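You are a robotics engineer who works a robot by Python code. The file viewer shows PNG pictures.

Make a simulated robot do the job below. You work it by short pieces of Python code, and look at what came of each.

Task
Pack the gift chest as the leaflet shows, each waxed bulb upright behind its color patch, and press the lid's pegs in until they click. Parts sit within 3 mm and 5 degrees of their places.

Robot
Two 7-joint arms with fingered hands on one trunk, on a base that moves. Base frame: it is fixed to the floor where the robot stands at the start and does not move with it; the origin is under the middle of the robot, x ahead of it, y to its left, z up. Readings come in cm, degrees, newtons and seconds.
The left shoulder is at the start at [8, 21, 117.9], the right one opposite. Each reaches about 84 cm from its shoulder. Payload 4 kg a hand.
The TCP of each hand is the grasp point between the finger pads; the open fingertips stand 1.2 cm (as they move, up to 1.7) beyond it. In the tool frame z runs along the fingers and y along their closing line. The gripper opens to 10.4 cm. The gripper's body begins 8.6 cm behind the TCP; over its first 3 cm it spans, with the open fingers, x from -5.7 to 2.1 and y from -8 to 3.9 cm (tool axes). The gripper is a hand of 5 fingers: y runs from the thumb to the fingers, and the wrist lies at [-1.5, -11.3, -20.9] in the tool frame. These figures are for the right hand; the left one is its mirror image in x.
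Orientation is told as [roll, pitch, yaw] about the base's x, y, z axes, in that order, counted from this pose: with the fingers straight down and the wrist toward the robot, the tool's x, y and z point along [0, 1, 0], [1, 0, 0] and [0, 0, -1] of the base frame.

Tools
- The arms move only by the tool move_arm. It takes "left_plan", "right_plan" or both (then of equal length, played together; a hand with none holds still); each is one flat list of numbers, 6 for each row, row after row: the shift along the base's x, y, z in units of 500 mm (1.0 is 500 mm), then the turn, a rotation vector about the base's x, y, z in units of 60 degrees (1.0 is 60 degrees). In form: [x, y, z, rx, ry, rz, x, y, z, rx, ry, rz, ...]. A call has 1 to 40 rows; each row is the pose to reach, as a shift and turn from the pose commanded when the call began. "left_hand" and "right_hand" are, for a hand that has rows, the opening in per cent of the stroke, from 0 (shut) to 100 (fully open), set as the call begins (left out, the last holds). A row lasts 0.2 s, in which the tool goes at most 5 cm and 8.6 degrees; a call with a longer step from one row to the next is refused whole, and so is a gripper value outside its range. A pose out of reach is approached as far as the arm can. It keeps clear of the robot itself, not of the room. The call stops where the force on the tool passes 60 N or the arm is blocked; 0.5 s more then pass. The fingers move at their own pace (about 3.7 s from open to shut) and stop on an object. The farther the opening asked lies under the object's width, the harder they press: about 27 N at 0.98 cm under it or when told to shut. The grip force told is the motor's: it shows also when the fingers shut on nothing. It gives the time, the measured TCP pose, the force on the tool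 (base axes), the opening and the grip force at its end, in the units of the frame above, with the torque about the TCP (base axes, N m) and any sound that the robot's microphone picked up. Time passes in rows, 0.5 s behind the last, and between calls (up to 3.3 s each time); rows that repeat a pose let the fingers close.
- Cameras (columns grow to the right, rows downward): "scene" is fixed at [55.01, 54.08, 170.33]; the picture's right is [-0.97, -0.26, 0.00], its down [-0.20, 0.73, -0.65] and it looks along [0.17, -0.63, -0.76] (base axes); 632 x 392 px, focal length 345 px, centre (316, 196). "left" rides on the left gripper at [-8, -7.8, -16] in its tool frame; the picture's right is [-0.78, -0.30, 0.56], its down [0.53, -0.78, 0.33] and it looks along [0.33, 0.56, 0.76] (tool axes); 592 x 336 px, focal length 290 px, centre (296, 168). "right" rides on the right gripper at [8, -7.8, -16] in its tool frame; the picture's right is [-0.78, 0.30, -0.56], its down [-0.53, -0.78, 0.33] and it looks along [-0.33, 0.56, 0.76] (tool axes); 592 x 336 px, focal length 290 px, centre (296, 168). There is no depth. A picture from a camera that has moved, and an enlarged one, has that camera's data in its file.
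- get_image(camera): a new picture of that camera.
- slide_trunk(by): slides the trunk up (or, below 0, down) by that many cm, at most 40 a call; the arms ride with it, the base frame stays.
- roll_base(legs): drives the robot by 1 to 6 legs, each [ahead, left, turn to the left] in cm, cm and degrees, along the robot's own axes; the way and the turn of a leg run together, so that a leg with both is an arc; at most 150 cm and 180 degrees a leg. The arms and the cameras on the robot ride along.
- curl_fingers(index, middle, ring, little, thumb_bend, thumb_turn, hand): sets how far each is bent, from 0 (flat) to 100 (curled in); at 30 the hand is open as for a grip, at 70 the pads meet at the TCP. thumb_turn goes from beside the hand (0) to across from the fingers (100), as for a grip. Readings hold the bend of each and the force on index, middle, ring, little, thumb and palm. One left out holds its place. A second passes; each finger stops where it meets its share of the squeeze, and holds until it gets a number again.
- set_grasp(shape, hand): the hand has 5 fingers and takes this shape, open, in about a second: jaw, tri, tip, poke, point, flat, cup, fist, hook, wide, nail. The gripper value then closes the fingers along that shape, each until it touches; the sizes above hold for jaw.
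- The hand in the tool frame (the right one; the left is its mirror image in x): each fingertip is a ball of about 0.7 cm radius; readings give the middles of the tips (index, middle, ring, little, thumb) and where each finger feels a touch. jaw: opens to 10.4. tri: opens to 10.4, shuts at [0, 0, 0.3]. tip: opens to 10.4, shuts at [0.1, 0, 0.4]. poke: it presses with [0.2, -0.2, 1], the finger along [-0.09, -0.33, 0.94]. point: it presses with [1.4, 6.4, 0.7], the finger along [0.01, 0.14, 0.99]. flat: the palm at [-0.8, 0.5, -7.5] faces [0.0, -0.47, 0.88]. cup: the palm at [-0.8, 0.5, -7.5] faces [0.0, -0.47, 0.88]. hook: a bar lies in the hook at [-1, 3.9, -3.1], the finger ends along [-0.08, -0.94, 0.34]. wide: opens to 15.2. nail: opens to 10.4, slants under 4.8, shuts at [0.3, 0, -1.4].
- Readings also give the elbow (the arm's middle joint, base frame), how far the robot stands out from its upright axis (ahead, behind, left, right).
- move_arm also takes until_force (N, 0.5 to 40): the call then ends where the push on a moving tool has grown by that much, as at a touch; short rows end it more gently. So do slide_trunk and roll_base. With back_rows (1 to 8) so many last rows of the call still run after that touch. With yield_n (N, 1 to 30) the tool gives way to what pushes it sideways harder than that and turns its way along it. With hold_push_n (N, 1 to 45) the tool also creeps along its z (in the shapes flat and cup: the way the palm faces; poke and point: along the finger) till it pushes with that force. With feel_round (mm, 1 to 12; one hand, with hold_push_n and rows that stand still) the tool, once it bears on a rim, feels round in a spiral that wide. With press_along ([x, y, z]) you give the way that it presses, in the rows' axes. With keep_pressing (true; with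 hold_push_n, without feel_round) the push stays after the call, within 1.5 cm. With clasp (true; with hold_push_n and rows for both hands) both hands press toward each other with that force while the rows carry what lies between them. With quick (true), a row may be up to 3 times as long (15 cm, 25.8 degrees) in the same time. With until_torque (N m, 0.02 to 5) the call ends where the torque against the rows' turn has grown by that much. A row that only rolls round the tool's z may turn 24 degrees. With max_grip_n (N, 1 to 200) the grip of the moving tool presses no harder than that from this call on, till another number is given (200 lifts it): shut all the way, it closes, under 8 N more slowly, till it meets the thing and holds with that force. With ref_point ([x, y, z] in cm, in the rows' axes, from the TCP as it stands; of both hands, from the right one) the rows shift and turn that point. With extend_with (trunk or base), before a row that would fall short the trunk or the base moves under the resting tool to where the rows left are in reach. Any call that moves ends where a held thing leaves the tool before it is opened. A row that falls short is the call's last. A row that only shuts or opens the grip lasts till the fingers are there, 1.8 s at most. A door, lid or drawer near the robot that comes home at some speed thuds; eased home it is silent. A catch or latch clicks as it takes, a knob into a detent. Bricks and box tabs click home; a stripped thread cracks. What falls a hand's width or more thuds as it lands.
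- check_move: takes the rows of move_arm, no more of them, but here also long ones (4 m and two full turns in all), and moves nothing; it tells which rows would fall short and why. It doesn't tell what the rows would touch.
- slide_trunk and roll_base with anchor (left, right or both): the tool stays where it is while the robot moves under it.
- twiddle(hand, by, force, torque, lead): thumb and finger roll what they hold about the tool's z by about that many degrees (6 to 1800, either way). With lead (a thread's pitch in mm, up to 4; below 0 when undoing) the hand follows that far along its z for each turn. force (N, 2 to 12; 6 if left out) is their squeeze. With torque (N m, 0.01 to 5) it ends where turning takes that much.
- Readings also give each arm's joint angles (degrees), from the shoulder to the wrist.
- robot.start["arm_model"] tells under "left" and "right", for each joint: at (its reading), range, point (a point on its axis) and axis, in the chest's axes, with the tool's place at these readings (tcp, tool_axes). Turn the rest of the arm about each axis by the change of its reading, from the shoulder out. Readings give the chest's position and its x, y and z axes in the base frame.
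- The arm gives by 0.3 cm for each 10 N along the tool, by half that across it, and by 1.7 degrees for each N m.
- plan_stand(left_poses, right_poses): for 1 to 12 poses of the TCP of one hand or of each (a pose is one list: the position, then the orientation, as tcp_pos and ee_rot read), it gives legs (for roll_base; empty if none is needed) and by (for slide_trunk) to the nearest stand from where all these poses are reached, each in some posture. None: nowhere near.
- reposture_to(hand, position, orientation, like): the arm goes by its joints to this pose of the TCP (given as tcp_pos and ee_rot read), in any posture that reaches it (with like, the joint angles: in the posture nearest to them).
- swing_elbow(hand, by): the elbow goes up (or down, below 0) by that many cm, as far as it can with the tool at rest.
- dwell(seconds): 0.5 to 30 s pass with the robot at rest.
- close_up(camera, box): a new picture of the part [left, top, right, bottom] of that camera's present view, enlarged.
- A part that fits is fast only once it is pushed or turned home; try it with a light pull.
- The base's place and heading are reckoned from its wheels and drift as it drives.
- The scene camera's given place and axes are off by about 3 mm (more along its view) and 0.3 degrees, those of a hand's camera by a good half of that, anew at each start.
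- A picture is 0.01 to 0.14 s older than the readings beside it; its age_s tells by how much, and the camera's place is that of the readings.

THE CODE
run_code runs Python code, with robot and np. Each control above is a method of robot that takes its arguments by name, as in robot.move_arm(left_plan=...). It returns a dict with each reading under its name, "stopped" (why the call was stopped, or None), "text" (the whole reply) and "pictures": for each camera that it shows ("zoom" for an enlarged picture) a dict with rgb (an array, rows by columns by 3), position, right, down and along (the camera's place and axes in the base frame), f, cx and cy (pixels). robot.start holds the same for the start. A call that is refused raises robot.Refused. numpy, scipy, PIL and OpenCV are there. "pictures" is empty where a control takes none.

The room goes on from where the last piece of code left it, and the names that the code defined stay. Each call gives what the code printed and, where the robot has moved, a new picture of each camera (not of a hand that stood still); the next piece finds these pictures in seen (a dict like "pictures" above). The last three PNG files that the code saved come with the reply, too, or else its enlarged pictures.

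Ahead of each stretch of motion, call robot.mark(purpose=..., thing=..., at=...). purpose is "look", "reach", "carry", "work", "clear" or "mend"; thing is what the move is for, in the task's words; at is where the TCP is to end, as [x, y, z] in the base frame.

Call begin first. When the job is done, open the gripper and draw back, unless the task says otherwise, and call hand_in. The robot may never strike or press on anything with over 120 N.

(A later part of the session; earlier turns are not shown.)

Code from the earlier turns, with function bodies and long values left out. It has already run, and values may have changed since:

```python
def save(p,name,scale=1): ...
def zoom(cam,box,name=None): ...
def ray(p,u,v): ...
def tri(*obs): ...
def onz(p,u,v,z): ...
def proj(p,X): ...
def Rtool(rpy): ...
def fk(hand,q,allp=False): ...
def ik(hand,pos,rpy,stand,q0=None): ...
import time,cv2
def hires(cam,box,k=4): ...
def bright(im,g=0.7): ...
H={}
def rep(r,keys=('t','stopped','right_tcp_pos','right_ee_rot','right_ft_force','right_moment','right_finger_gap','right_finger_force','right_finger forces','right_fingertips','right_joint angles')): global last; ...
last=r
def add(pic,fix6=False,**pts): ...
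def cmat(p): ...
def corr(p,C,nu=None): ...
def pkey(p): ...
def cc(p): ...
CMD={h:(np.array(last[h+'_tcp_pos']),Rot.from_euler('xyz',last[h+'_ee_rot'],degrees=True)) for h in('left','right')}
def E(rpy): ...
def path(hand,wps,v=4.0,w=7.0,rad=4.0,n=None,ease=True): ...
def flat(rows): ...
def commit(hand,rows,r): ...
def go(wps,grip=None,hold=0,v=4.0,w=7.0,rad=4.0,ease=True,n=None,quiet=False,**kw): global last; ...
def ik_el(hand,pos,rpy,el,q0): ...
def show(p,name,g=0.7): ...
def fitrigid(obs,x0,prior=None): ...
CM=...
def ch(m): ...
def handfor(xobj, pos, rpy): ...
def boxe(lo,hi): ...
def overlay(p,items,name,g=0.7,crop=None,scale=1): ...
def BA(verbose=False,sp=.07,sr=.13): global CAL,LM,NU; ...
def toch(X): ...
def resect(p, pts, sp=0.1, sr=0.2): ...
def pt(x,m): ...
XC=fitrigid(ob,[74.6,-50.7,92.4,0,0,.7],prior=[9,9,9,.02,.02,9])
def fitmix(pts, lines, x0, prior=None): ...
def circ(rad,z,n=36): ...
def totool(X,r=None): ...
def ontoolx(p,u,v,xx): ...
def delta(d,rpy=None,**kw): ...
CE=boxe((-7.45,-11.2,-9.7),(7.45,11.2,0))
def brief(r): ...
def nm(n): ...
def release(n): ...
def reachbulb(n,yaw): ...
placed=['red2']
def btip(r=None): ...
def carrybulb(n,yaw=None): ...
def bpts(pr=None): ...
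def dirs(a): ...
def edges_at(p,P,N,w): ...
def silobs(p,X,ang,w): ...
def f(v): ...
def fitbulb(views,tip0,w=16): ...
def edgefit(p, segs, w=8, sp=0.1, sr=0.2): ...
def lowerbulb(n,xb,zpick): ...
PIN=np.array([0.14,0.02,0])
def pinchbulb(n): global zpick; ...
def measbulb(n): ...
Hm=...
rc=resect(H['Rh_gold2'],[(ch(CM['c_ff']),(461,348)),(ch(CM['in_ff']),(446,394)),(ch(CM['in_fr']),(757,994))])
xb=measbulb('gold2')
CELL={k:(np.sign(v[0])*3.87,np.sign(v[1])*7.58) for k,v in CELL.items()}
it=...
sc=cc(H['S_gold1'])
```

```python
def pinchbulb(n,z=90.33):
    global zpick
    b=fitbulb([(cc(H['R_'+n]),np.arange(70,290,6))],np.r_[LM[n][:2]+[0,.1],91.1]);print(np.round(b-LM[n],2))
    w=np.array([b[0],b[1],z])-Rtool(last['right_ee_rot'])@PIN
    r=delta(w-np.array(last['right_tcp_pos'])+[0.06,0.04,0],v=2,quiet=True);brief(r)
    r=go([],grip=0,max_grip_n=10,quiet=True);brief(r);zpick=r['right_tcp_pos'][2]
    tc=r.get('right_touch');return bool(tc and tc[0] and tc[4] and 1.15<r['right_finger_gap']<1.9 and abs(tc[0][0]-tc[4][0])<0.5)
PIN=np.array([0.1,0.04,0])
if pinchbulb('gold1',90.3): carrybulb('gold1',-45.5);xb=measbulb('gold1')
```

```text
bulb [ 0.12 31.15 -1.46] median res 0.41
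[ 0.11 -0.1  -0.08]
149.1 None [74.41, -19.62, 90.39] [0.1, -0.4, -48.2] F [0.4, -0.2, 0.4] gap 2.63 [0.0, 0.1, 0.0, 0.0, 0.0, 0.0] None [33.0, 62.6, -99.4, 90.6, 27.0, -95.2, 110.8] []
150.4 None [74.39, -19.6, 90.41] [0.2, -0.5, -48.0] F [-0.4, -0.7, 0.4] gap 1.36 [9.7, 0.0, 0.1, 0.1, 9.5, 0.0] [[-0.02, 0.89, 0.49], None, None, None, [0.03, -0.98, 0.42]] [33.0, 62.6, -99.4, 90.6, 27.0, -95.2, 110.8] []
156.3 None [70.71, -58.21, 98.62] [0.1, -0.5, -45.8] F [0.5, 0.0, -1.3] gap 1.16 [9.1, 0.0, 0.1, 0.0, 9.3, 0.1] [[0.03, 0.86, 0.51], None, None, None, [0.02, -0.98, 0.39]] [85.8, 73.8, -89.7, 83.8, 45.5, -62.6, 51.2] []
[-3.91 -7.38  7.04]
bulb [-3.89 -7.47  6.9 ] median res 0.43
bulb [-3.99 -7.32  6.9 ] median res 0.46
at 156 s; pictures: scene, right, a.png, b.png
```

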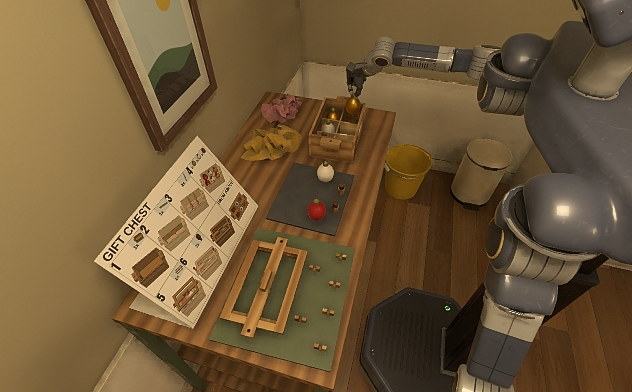

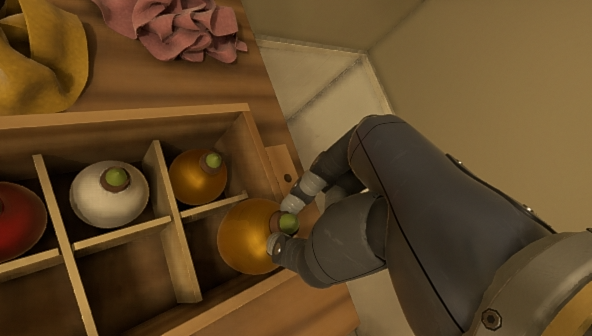

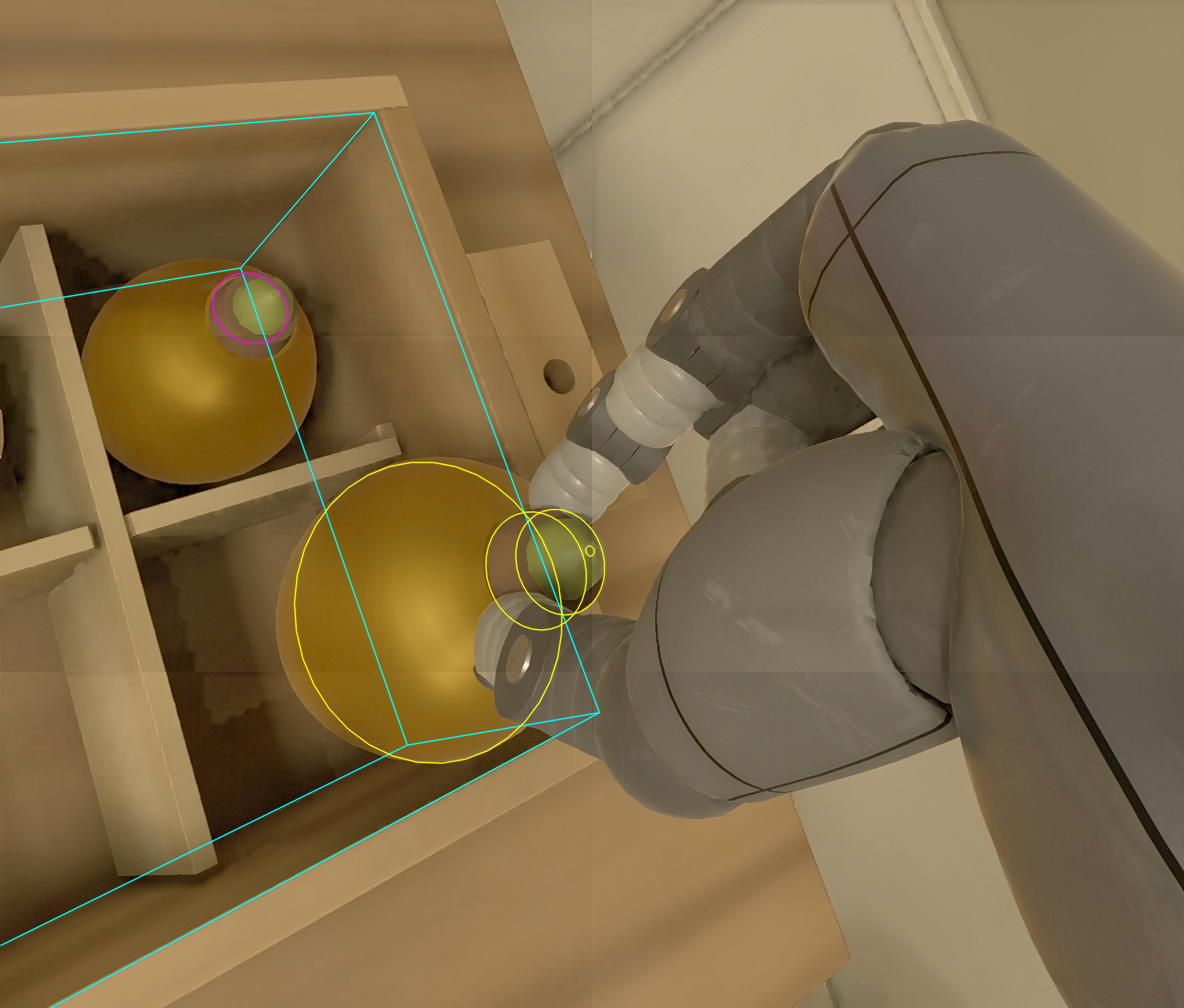

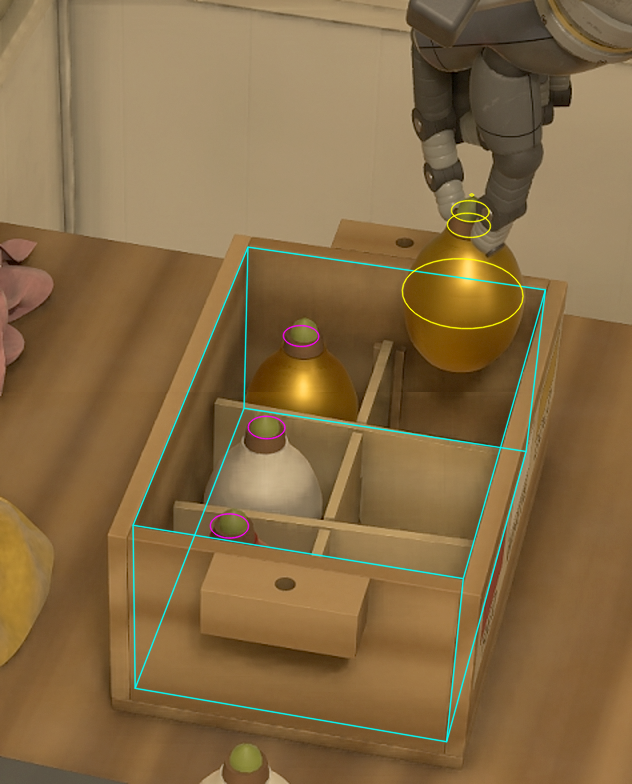

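```python
rc=resect(H['Rh_gold1'],[(ch(CM['c_ff']),(397,75)),(ch(CM['in_ff']),(376,108)),(ch(CM['hole2']),(559,376))])
print('gold2:');fitbulb([(rc,np.r_[np.arange(90,160,6),np.arange(215,350,6)])],np.r_[ch(list(CELL['gold2'])+[0])[:2],91.1])
xb=measbulb('gold1')
def release(n):
    p,Rn=CMD['right'];robot.mark(purpose='clear',thing=nm(n),at=[p[0],p[1],97])
    r=go([],grip=24,quiet=True);brief(r)
def reachbulb(n,yaw):
    p,Rn=CMD['right'];b=LM[n]+[0.08,0.0,0]
    robot.mark(purpose='reach',thing=nm(n),at=[b[0],b[1],90.3])
    r=go([([p[0],p[1],98.5],Rn),([b[0],b[1],98.5],[0,0,yaw]),([b[0],b[1],92.8],[0,0,yaw])],v=3.2,w=6,rad=3.5,quiet=True);brief(r)
    H['R_'+n]=hires('right',[148,168,444,336],4);H['S_'+n]=hires('scene',[268,88,426,235],8)
    overlay(cc(H['R_'+n]),[(np.r_[b[0],b[1],91.1,0,0,0],circ(.87,-.85)+circ(1,-1.6),(255,255,0))],'a.png',.6)
    overlay(cc(H['S_'+n]),[(np.r_[ch(list(CELL[k])+[-1.3]),0,0,0],circ(.87,-.85),(255,255,0)) for k in placed],'b.png',crop=(200,0,850,1050))
if lowerbulb('gold1',xb+[0,-0.06,0],zpick+0.03):
    release('gold1');placed.append('gold1');reachbulb('white1',-55)
```

```text
resect [-0.03  0.04 -0.05  0.12  0.03 -0.05] [[-0.9, -1.1], [1.5, 1.0], [-0.9, 0.3]]
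gold2:
bulb [ 3.74 -7.71 -1.31] median res 0.35
bulb [-3.94 -7.36  6.9 ] median res 0.04
bulb [-3.99 -7.32  6.9 ] median res 0.46
160.5 None [70.97, -58.22, 90.35] [0.0, -0.4, -45.3] F [0.7, 0.1, 0.8] gap 1.26 [9.9, 0.0, 0.1, 0.0, 10.2, 0.0] [[-0.02, 0.77, 0.56], None, None, None, [0.09, -1.01, 0.31]] [84.5, 65.0, -94.6, 76.4, 37.3, -53.5, 52.1] []
162.0 None [71.04, -58.25, 90.13] [0.0, -0.4, -45.3] F [0.0, 0.6, -0.7] gap 2.28 [0.0, 0.1, 0.0, 0.1, 0.0, 0.0] None [84.5, 64.8, -94.6, 76.3, 37.3, -53.4, 52.0] []
166.3 None [74.1, -28.05, 92.99] [-0.2, -0.4, -54.8] F [0.3, 0.9, 0.9] gap 2.27 [0.0, 0.0, 0.0, 0.1, 0.0, 0.0] None [46.4, 61.6, -95.0, 94.8, 24.9, -97.4, 103.1] []
at 166 s; pictures: scene, right, a.png, b.png
```

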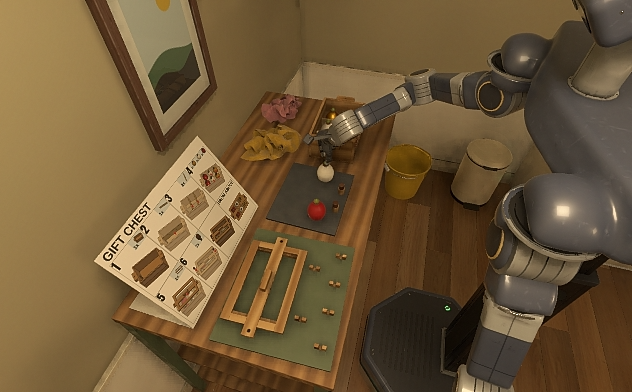

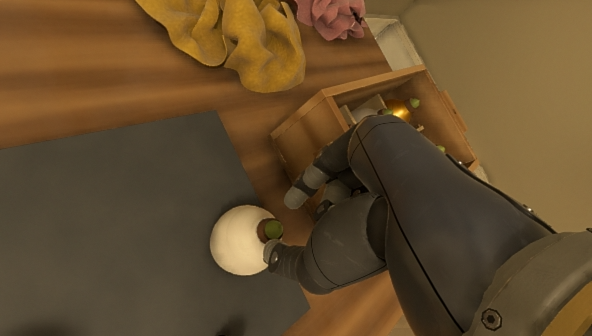

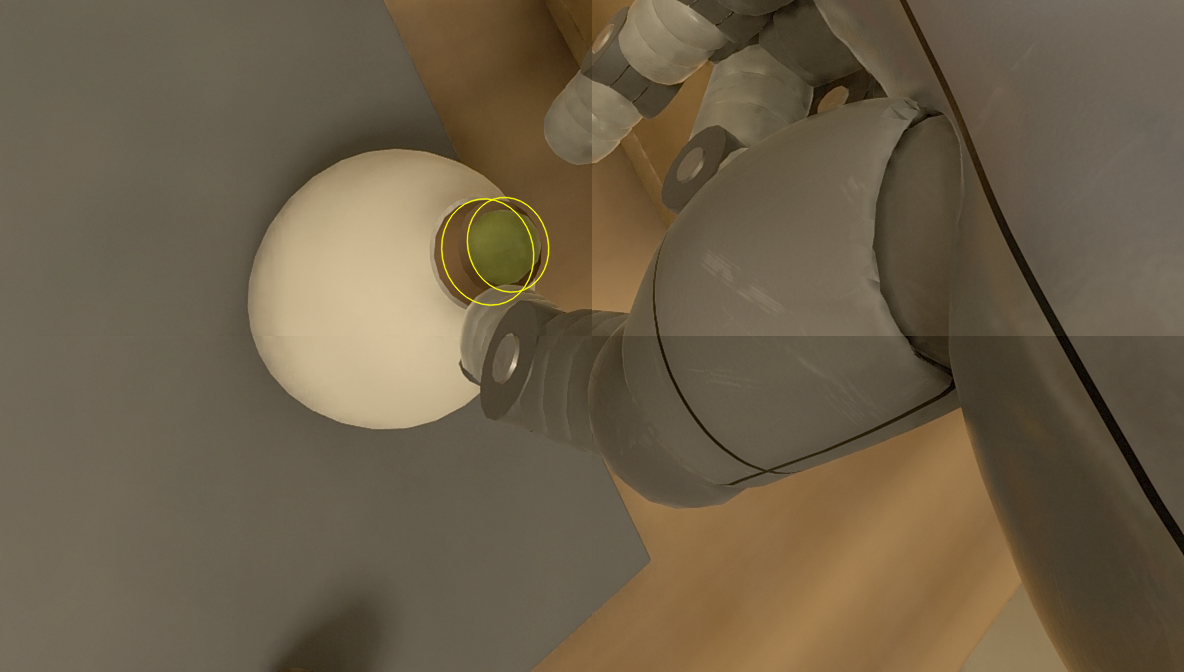

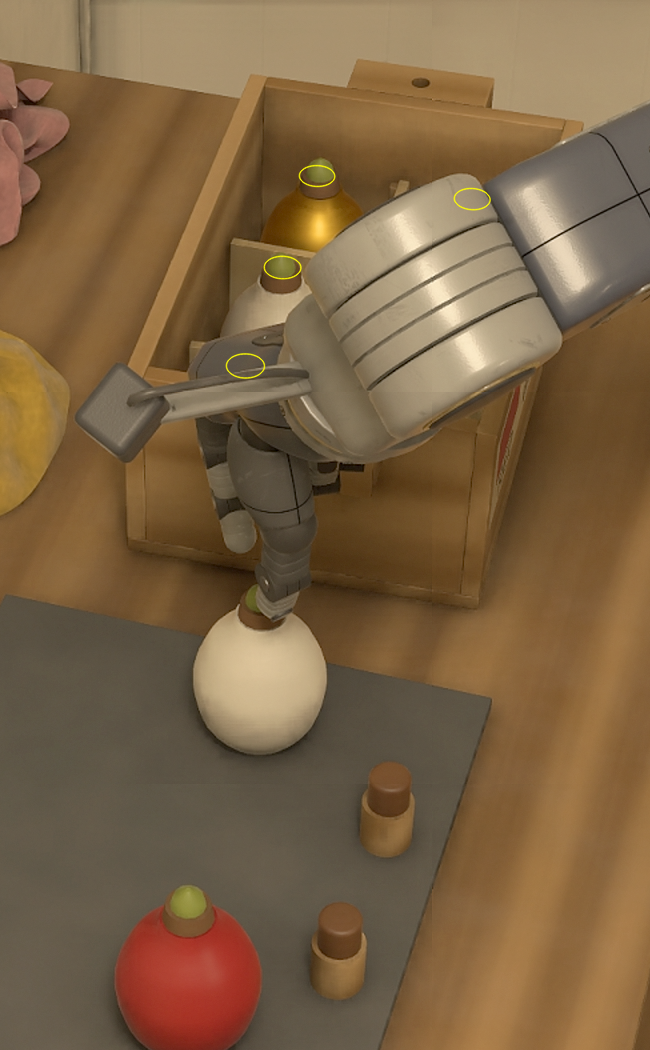

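```python
def pinchbulb(n,z=90.28):
    global zpick
    b=fitbulb([(cc(H['R_'+n]),np.arange(70,290,6))],np.r_[LM[n][:2]+[0,.1],91.1]);print(np.round(b-LM[n],2))
    w=np.array([b[0],b[1],z])-Rtool(last['right_ee_rot'])@PIN
    r=delta(w-np.array(last['right_tcp_pos'])+[0.06,0.04,0],v=1.5,grip=29,quiet=True);brief(r)
    r=go([],grip=0,max_grip_n=10,quiet=True);brief(r);zpick=r['right_tcp_pos'][2]
    tc=r.get('right_touch');return bool(tc and tc[0] and tc[4] and 1.1<r['right_finger_gap']<1.9 and abs(tc[0][0]-tc[4][0])<0.5)
if pinchbulb('white1'): carrybulb('white1');xb=measbulb('white1')
```

```text
bulb [-0.32 22.65 -1.31] median res 0.05
[0.09 0.17 0.01]
167.6 None [73.93, -28.04, 90.05] [-0.2, -0.4, -54.8] F [-0.2, 0.2, 0.0] gap 2.58 [0.0, 0.0, 0.0, 0.0, 0.0, 0.0] None [46.8, 58.7, -97.5, 92.2, 22.0, -94.2, 104.0] []
168.9 None [73.93, -28.03, 90.04] [-0.2, -0.4, -54.8] F [-0.3, -0.3, -0.1] gap 1.3 [7.9, 0.1, 0.1, 0.1, 7.8, 0.0] [[-0.08, 1.05, 0.5], None, None, None, [-0.3, -1.0, 0.37]] [46.8, 58.7, -97.5, 92.2, 21.9, -94.2, 104.0] []
173.0 None [70.76, -50.68, 98.6] [0.2, -0.5, -54.9] F [0.7, 0.5, -1.5] gap 1.34 [8.7, 0.1, 0.0, 0.0, 8.5, 0.1] [[0.01, 1.01, 0.56], None, None, None, [-0.15, -1.04, 0.31]] [80.4, 68.7, -88.5, 94.6, 33.9, -79.2, 70.6] []
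[-3.75  0.13  7.02]
bulb [-3.86  0.27  7.24] median res 0.42
bulb [-3.8   0.34  7.25] median res 0.39
at 173 s; pictures: scene, right, a.png, b.png
```

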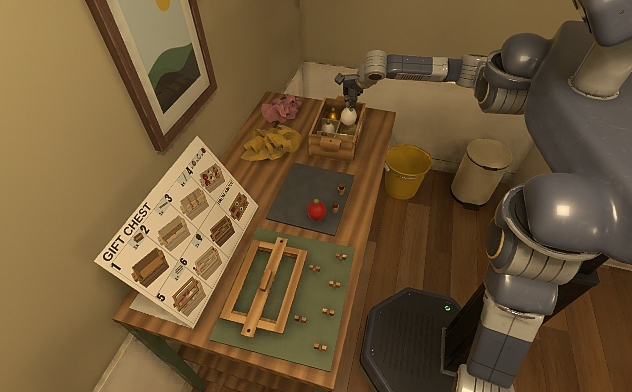

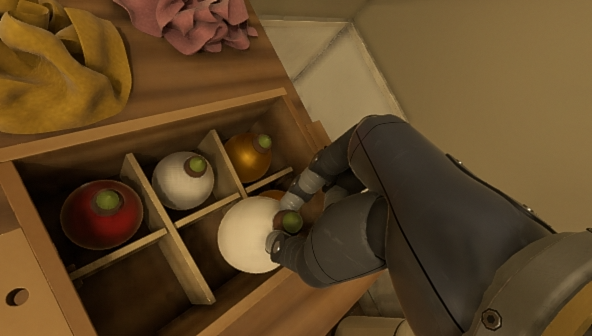

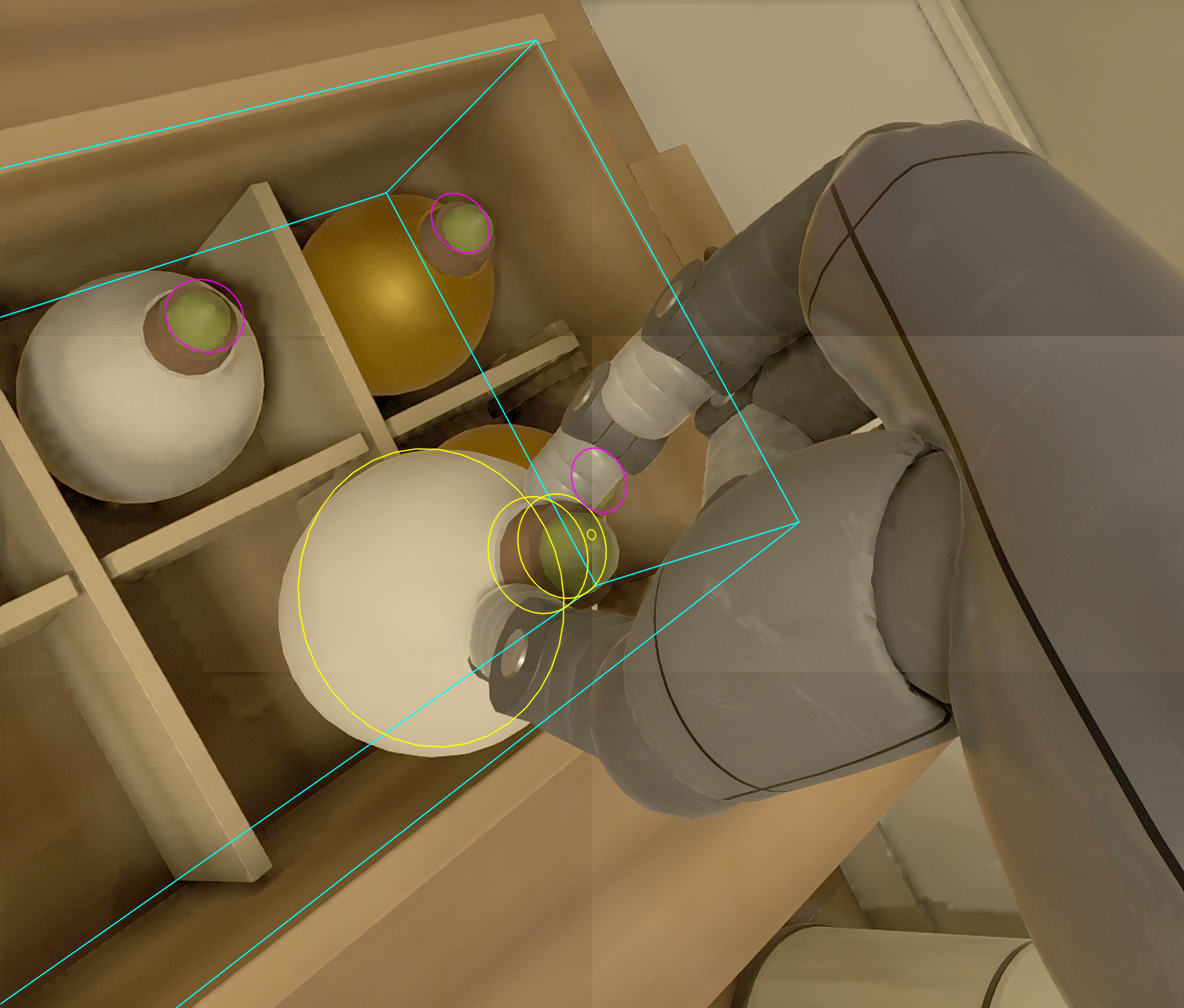

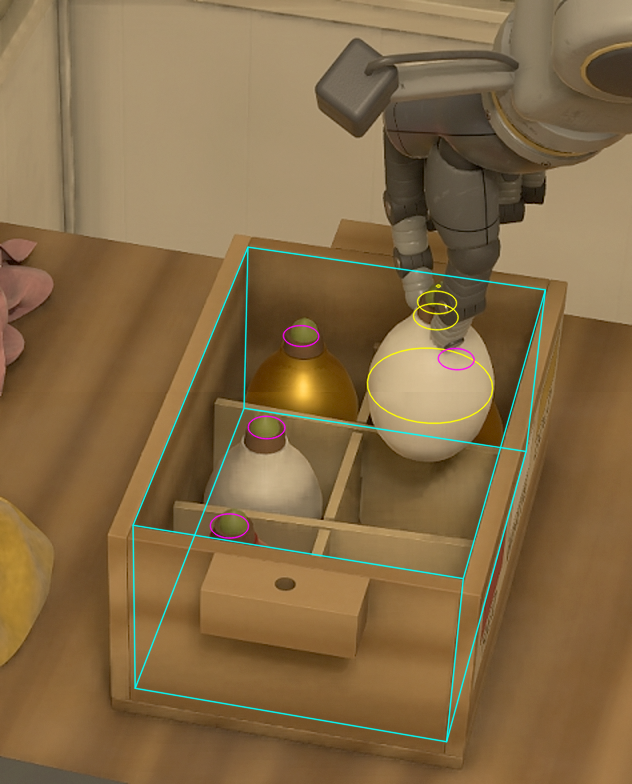

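```python
if lowerbulb('white1',xb+[0,0.03,0],zpick+0.12):
    release('white1');placed.append('white1');reachbulb('red1',-48)
```

```text
177.7 stopped in row 20 (right hand): the force on the tool changed by as much as was asked; the commanded pose now lies on the row's line, as far along as the tool got [70.7, -50.78, 90.17] [0.2, -0.5, -54.9] F [0.5, -0.6, -0.5] gap 1.49 [8.8, 0.1, 0.0, 0.1, 9.0, 0.1] [[-0.07, 0.9, 0.47], None, None, None, [-0.09, -0.99, 0.39]] [80.9, 60.1, -95.5, 87.5, 24.5, -69.7, 72.9] []
179.0 None [70.65, -50.82, 90.15] [0.2, -0.5, -54.9] F [0.5, -0.4, -0.1] gap 2.48 [0.1, 0.0, 0.1, 0.1, 0.0, 0.1] None [81.0, 60.0, -95.5, 87.6, 24.5, -69.6, 72.9] []
183.0 None [72.49, -11.41, 92.76] [0.1, -0.2, -47.9] F [-0.3, 0.7, 0.4] gap 2.58 [0.1, 0.0, 0.0, 0.1, 0.1, 0.1] None [18.0, 57.1, -87.1, 89.2, 22.6, -107.7, 111.4] []
at 183 s; pictures: scene, right, a.png, b.png
```

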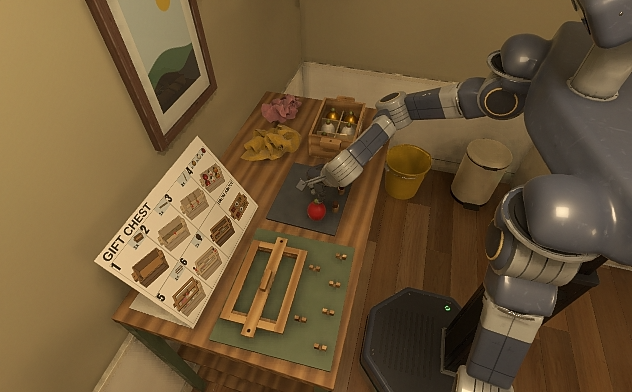

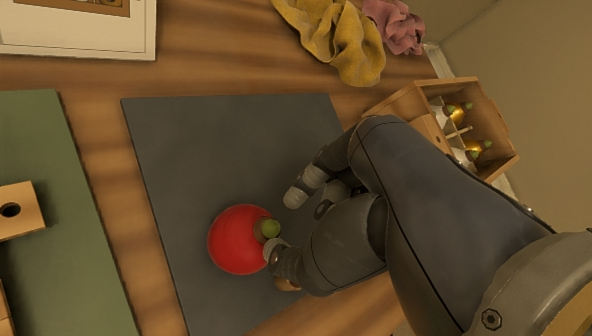

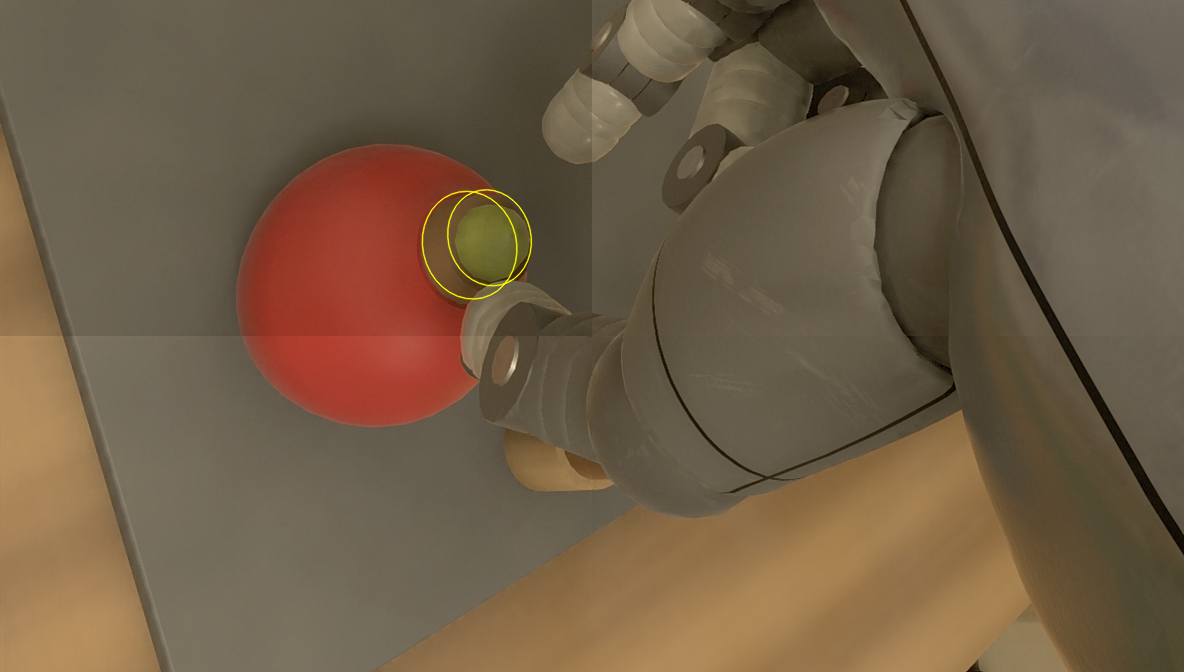

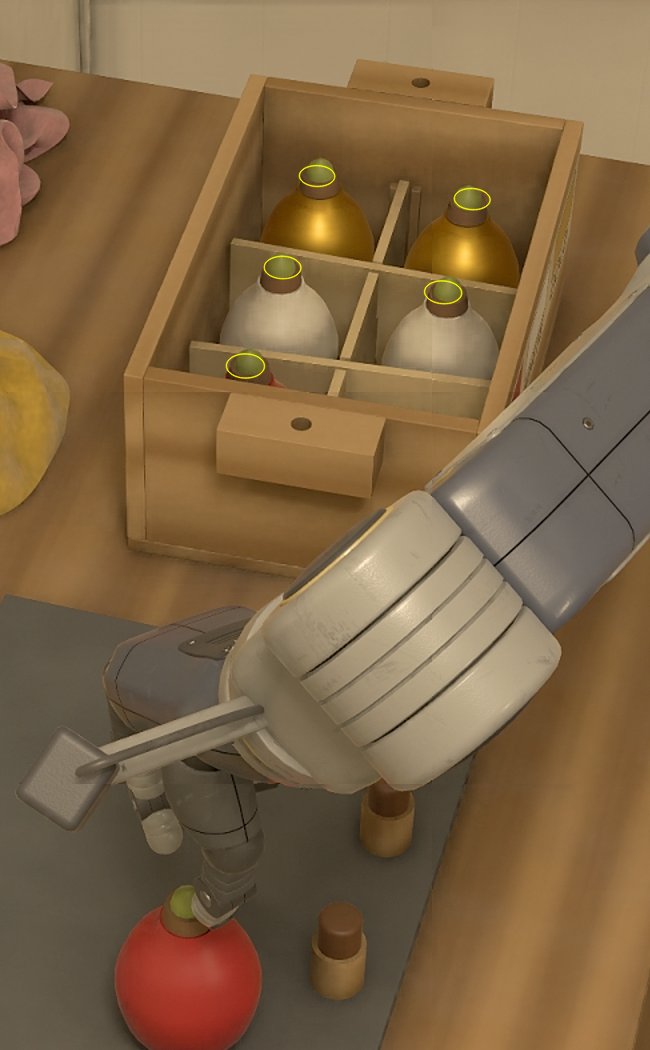

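```python
sc=cc(H['S_red1'])
for k in placed[1:]:
    print(k,CELL[k],end=' ');fitbulb([(sc,np.r_[np.arange(10,50,4),np.arange(130,170,4)])],np.r_[ch(list(CELL[k])+[0])[:2],91.1])
p,Rn=CMD['right'];tg=ch(list(CELL['red1'])+[0])
c=robot.check_move(right_plan=flat(path('right',[([p[0],p[1],103],Rn),([tg[0],tg[1],103],Rn),([tg[0],tg[1],90.3],Rn)],v=2.5,rad=3.5)))['text'];print(c)
if 'every row' in c and pinchbulb('red1'): carrybulb('red1');xb=measbulb('red1')
```

```text
white2 (np.float64(3.87), np.float64(0.0)) bulb [ 3.91  0.1  -1.31] median res 0.49
gold2 (np.float64(3.87), np.float64(-7.58)) bulb [ 3.75 -7.62 -1.31] median res 0.75
gold1 (np.float64(-3.87), np.float64(-7.58)) bulb [-3.74 -7.17 -1.31] median res 1.11
white1 (np.float64(-3.87), np.float64(0.0)) bulb [-4.11 -0.07 -1.31] median res 0.39
every row is in reach
right fingertips at the last pose, as now bent (base frame): [[71.9, -44.7, 89.9], [69.6, -43.6, 94.9], [68.2, -44.4, 95.7], [67.3, -45.2, 96.4], [69.3, -41.8, 89.9]]
bulb [-1.5  39.42 -1.31] median res 0.0
[-0.02  0.08  0.07]
184.1 None [72.66, -11.33, 90.22] [0.1, -0.2, -47.9] F [1.1, -0.7, -0.9] gap 3.01 [0.1, 0.1, 0.0, 0.1, 0.1, 0.0] None [17.9, 54.7, -88.6, 86.3, 20.5, -104.4, 111.9] []
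185.6 None [72.67, -11.34, 90.27] [0.1, -0.2, -47.9] F [0.8, -0.2, 0.6] gap 1.33 [8.9, 0.1, 0.0, 0.1, 8.6, 0.0] [[0.11, 0.82, 0.51], None, None, None, [-0.03, -0.99, 0.33]] [17.9, 54.8, -88.6, 86.4, 20.5, -104.4, 111.9] []
190.3 None [70.52, -43.39, 98.42] [0.2, -0.1, -47.9] F [-0.6, -0.1, -0.1] gap 1.26 [8.3, 0.1, 0.1, 0.1, 8.1, 0.0] [[-0.01, 0.85, 0.55], None, None, None, [0.08, -1.0, 0.45]] [75.8, 81.8, -102.4, 103.6, 41.2, -74.3, 86.2] []
[-3.89  7.43  6.84]
bulb [-4.17  7.41  6.84] median res 0.46
bulb [-4.11  7.35  6.84] median res 1.04
at 190 s; pictures: scene, right, a.png, b.png
```

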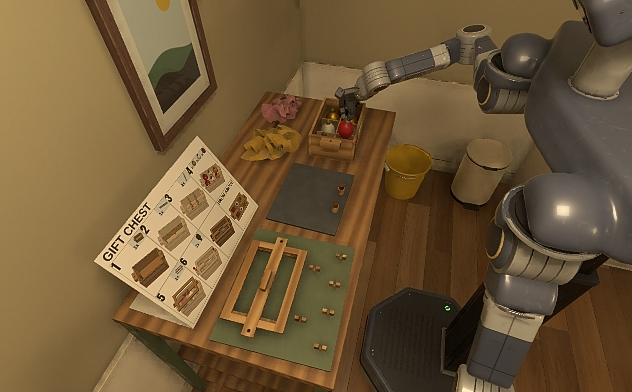

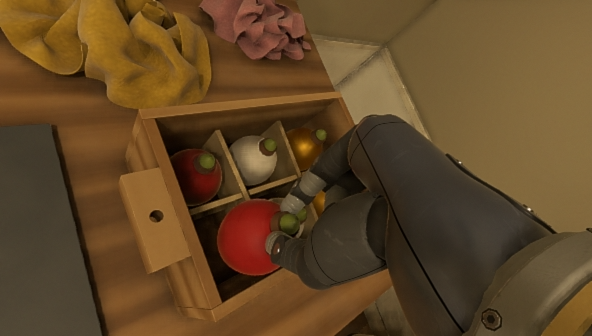

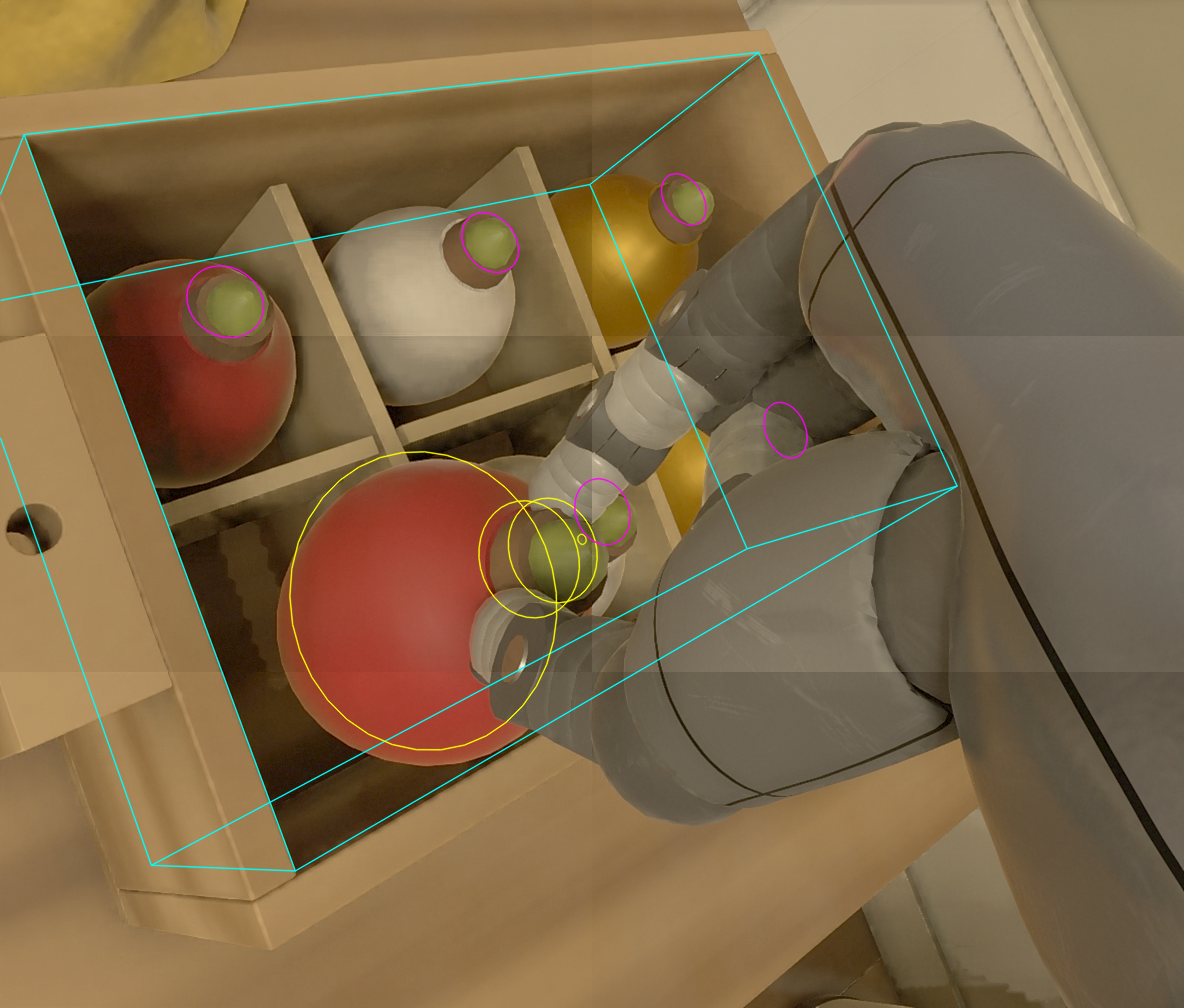

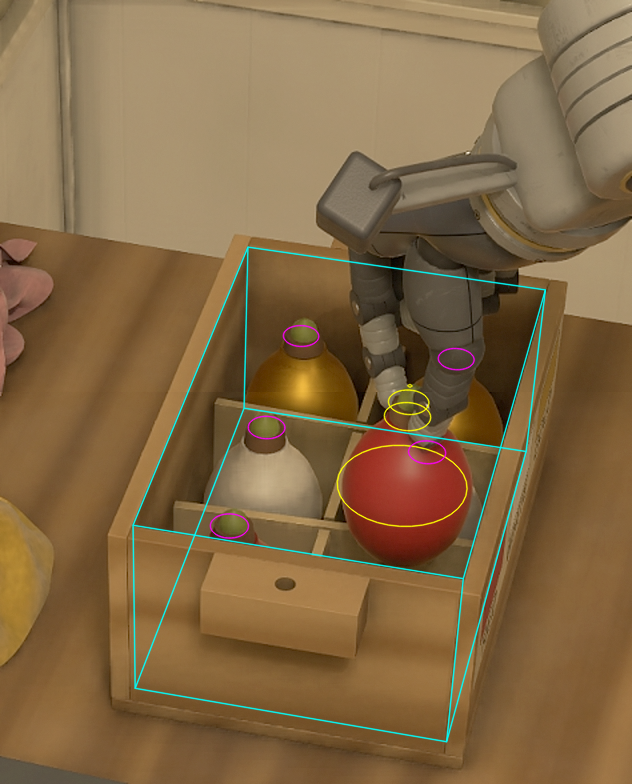

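```python
rc=resect(H['Rh_red1'],[(ch(CM['c_ff']),(766,29)),(ch(CM['hole']),(34,529)),(ch(CM['in_nr']),(295,873)),(ch(CM['c_nr']),(273,949)),(ch(CM['in_nf']),(24,137))])
xb=measbulb('red1')
xr=fitbulb([(rc,np.arange(70,285,6))],xb);inC=cmat(rc).T@(xr-rc['position'])
for k in('red2','white2'):
    print(k,end=' ');fitbulb([(rc,np.arange(250,350,5) if k=='red2' else np.r_[np.arange(90,140,5),np.arange(250,350,5)])],np.r_[ch(list(CELL[k])+[0])[:2],91.1],w=10)
d=ch(list(CELL['red1'])+[0])-xb;p,Rn=CMD['right'];dz=zpick+0.7-last['right_tcp_pos'][2]
r=go([(p+[d[0],d[1],-1.0],Rn),(p+[d[0],d[1],dz],Rn)],v=0.5,rad=.4,until_force=2.5,quiet=True);brief(r)
H['Rl_red1']=hires('right',[148,84,444,336],4);overlay(cc(H['Rl_red1']),[],'a.png',.55)
```

```text
resect [ 0.01  0.01  0.   -0.   -0.1   0.  ] [[-1.0, -1.3], [0.9, -0.3], [1.8, 0.3], [-3.0, 0.6], [1.0, 0.1]]
bulb [-4.13  7.42  6.84] median res 0.39
bulb [-4.11  7.35  6.84] median res 1.04
bulb [-4.13  7.42  6.84] median res 0.51
red2 bulb [ 3.66  7.39 -1.31] median res 0.24
white2 bulb [ 3.87  0.08 -1.31] median res 0.49
194.2 None [70.84, -43.21, 91.13] [0.2, -0.2, -47.9] F [0.2, 0.2, -1.3] gap 1.26 [8.2, 0.0, 0.0, 0.0, 8.2, 0.0] [[0.01, 0.79, 0.53], None, None, None, [0.14, -1.0, 0.39]] [74.0, 73.6, -110.4, 97.2, 31.1, -68.2, 90.5] []
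at 194 s; pictures: scene, right, a.png
```

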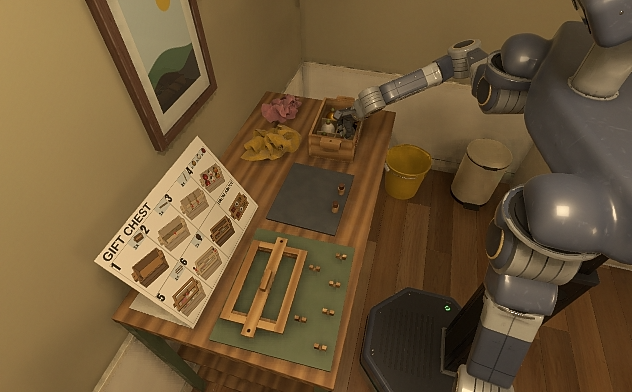

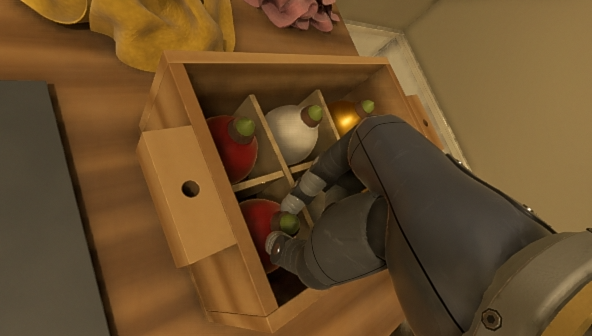

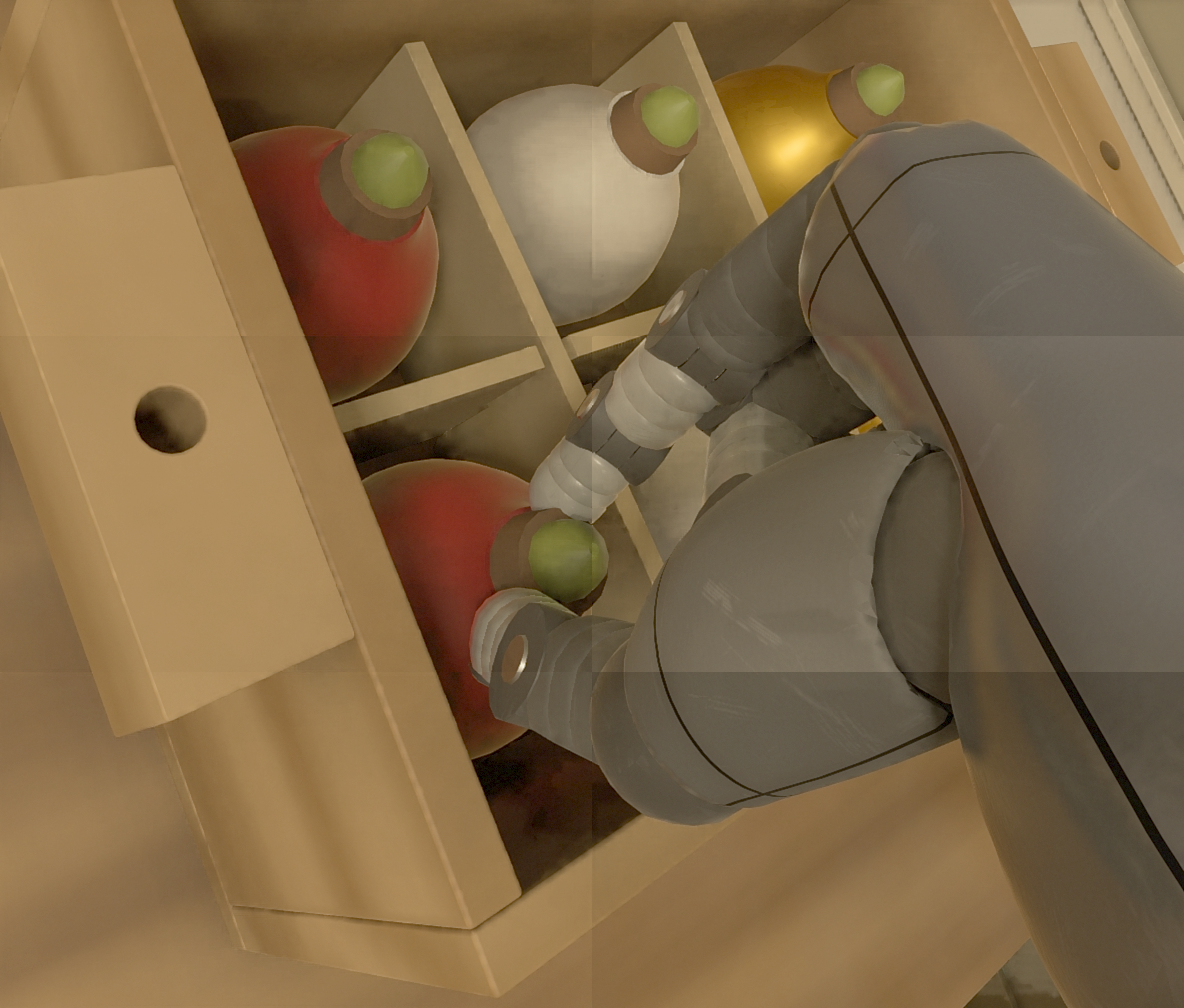

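```python
rc=resect(H['Rl_red1'],[(ch(CM['hole']),(170.5,419.5)),(ch(CM['hole2']),(1109.5,155)),(ch(CM['in_nr']),(523,893)),(ch(CM['c_nr']),(499,997))])
xr=rc['position']+cmat(rc)@inC;print('red1',toch(xr))
r2=cc(H['Rh_red1']);sc=cc(H['S_red1'])
for k,a,b in[('red2',(402,161),(239,298)),('white2',(685,102),(500,233)),('gold2',(899,73),(700,192))]:
    X,e=tri((rc,*a),(r2,*b));print(k,toch(X),e,toch(onz(rc,*a,91.1)),toch(onz(r2,*b,91.1)))
```

```text
resect [ 0.01  0.01  0.02 -0.04 -0.08  0.14] [[1.0, -0.0], [-0.4, -1.1], [0.8, -0.7], [-1.6, 1.2]]
red1 [-3.85  7.64 -0.64]
red2 [ 3.68  7.52 -1.51] [0.08, 0.08] [ 3.52  7.62 -1.31] [ 3.69  7.64 -1.31]
white2 [ 3.93  0.08 -1.5 ] [0.0, 0.0] [ 3.85  0.3  -1.31] [ 3.87  0.23 -1.31]
gold2 [ 3.63 -6.98 -0.86] [0.03, 0.03] [ 3.8  -7.72 -1.31] [ 3.8  -7.47 -1.31]
at 194 s; pictures: none, as the robot has not moved
```

```python
r=delta([0,-0.05,zpick-0.1-last['right_tcp_pos'][2]],v=0.3,until_force=2.5,quiet=True);brief(r)
release('red1');placed.append('red1')
p,Rn=CMD['right']
r=go([([p[0],p[1],97],Rn),([76,-50,102],[0,0,-20])],v=3,w=6,rad=3,quiet=True);brief(r)
H['R_all']=hires('right',[0,84,444,336],4);H['S_all']=hires('scene',[295,68,374,165],8)
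it=[(XC,CE,(0,255,255))]+[(np.r_[ch(list(CELL[k])+[-1.35]),0,0,0],circ(.87,-.85),(255,0,255)) for k in placed]
overlay(cc(H['R_all']),[],'a.png',.55);overlay(cc(H['S_all']),it,'b.png',scale=2,crop=(100,200,600,700))
```

```text
196.0 stopped in row 6 (right hand): the force on the tool changed by as much as was asked; the commanded pose now lies on the row's line, as far along as the tool got [70.72, -43.1, 90.38] [0.2, -0.2, -47.9] F [-0.4, 0.0, -0.3] gap 1.38 [8.9, 0.0, 0.1, 0.1, 8.8, 0.1] [[0.1, 0.8, 0.46], None, None, None, [0.02, -1.08, 0.32]] [74.2, 72.7, -110.9, 96.6, 30.0, -67.8, 90.7] []
197.5 None [70.72, -43.12, 90.33] [0.2, -0.1, -47.9] F [0.2, 0.7, 0.2] gap 2.44 [0.0, 0.0, 0.1, 0.0, 0.0, 0.1] None [74.2, 72.6, -111.0, 96.6, 29.9, -67.7, 90.7] []
200.5 None [75.91, -50.06, 101.71] [0.2, -0.3, -20.3] F [-0.3, -0.1, 0.2] gap 2.49 [0.1, 0.0, 0.0, 0.1, 0.0, 0.1] None [78.6, 88.0, -98.7, 84.9, 67.8, -48.7, 36.0] []
at 201 s; pictures: scene, right, a.png, b.png
```

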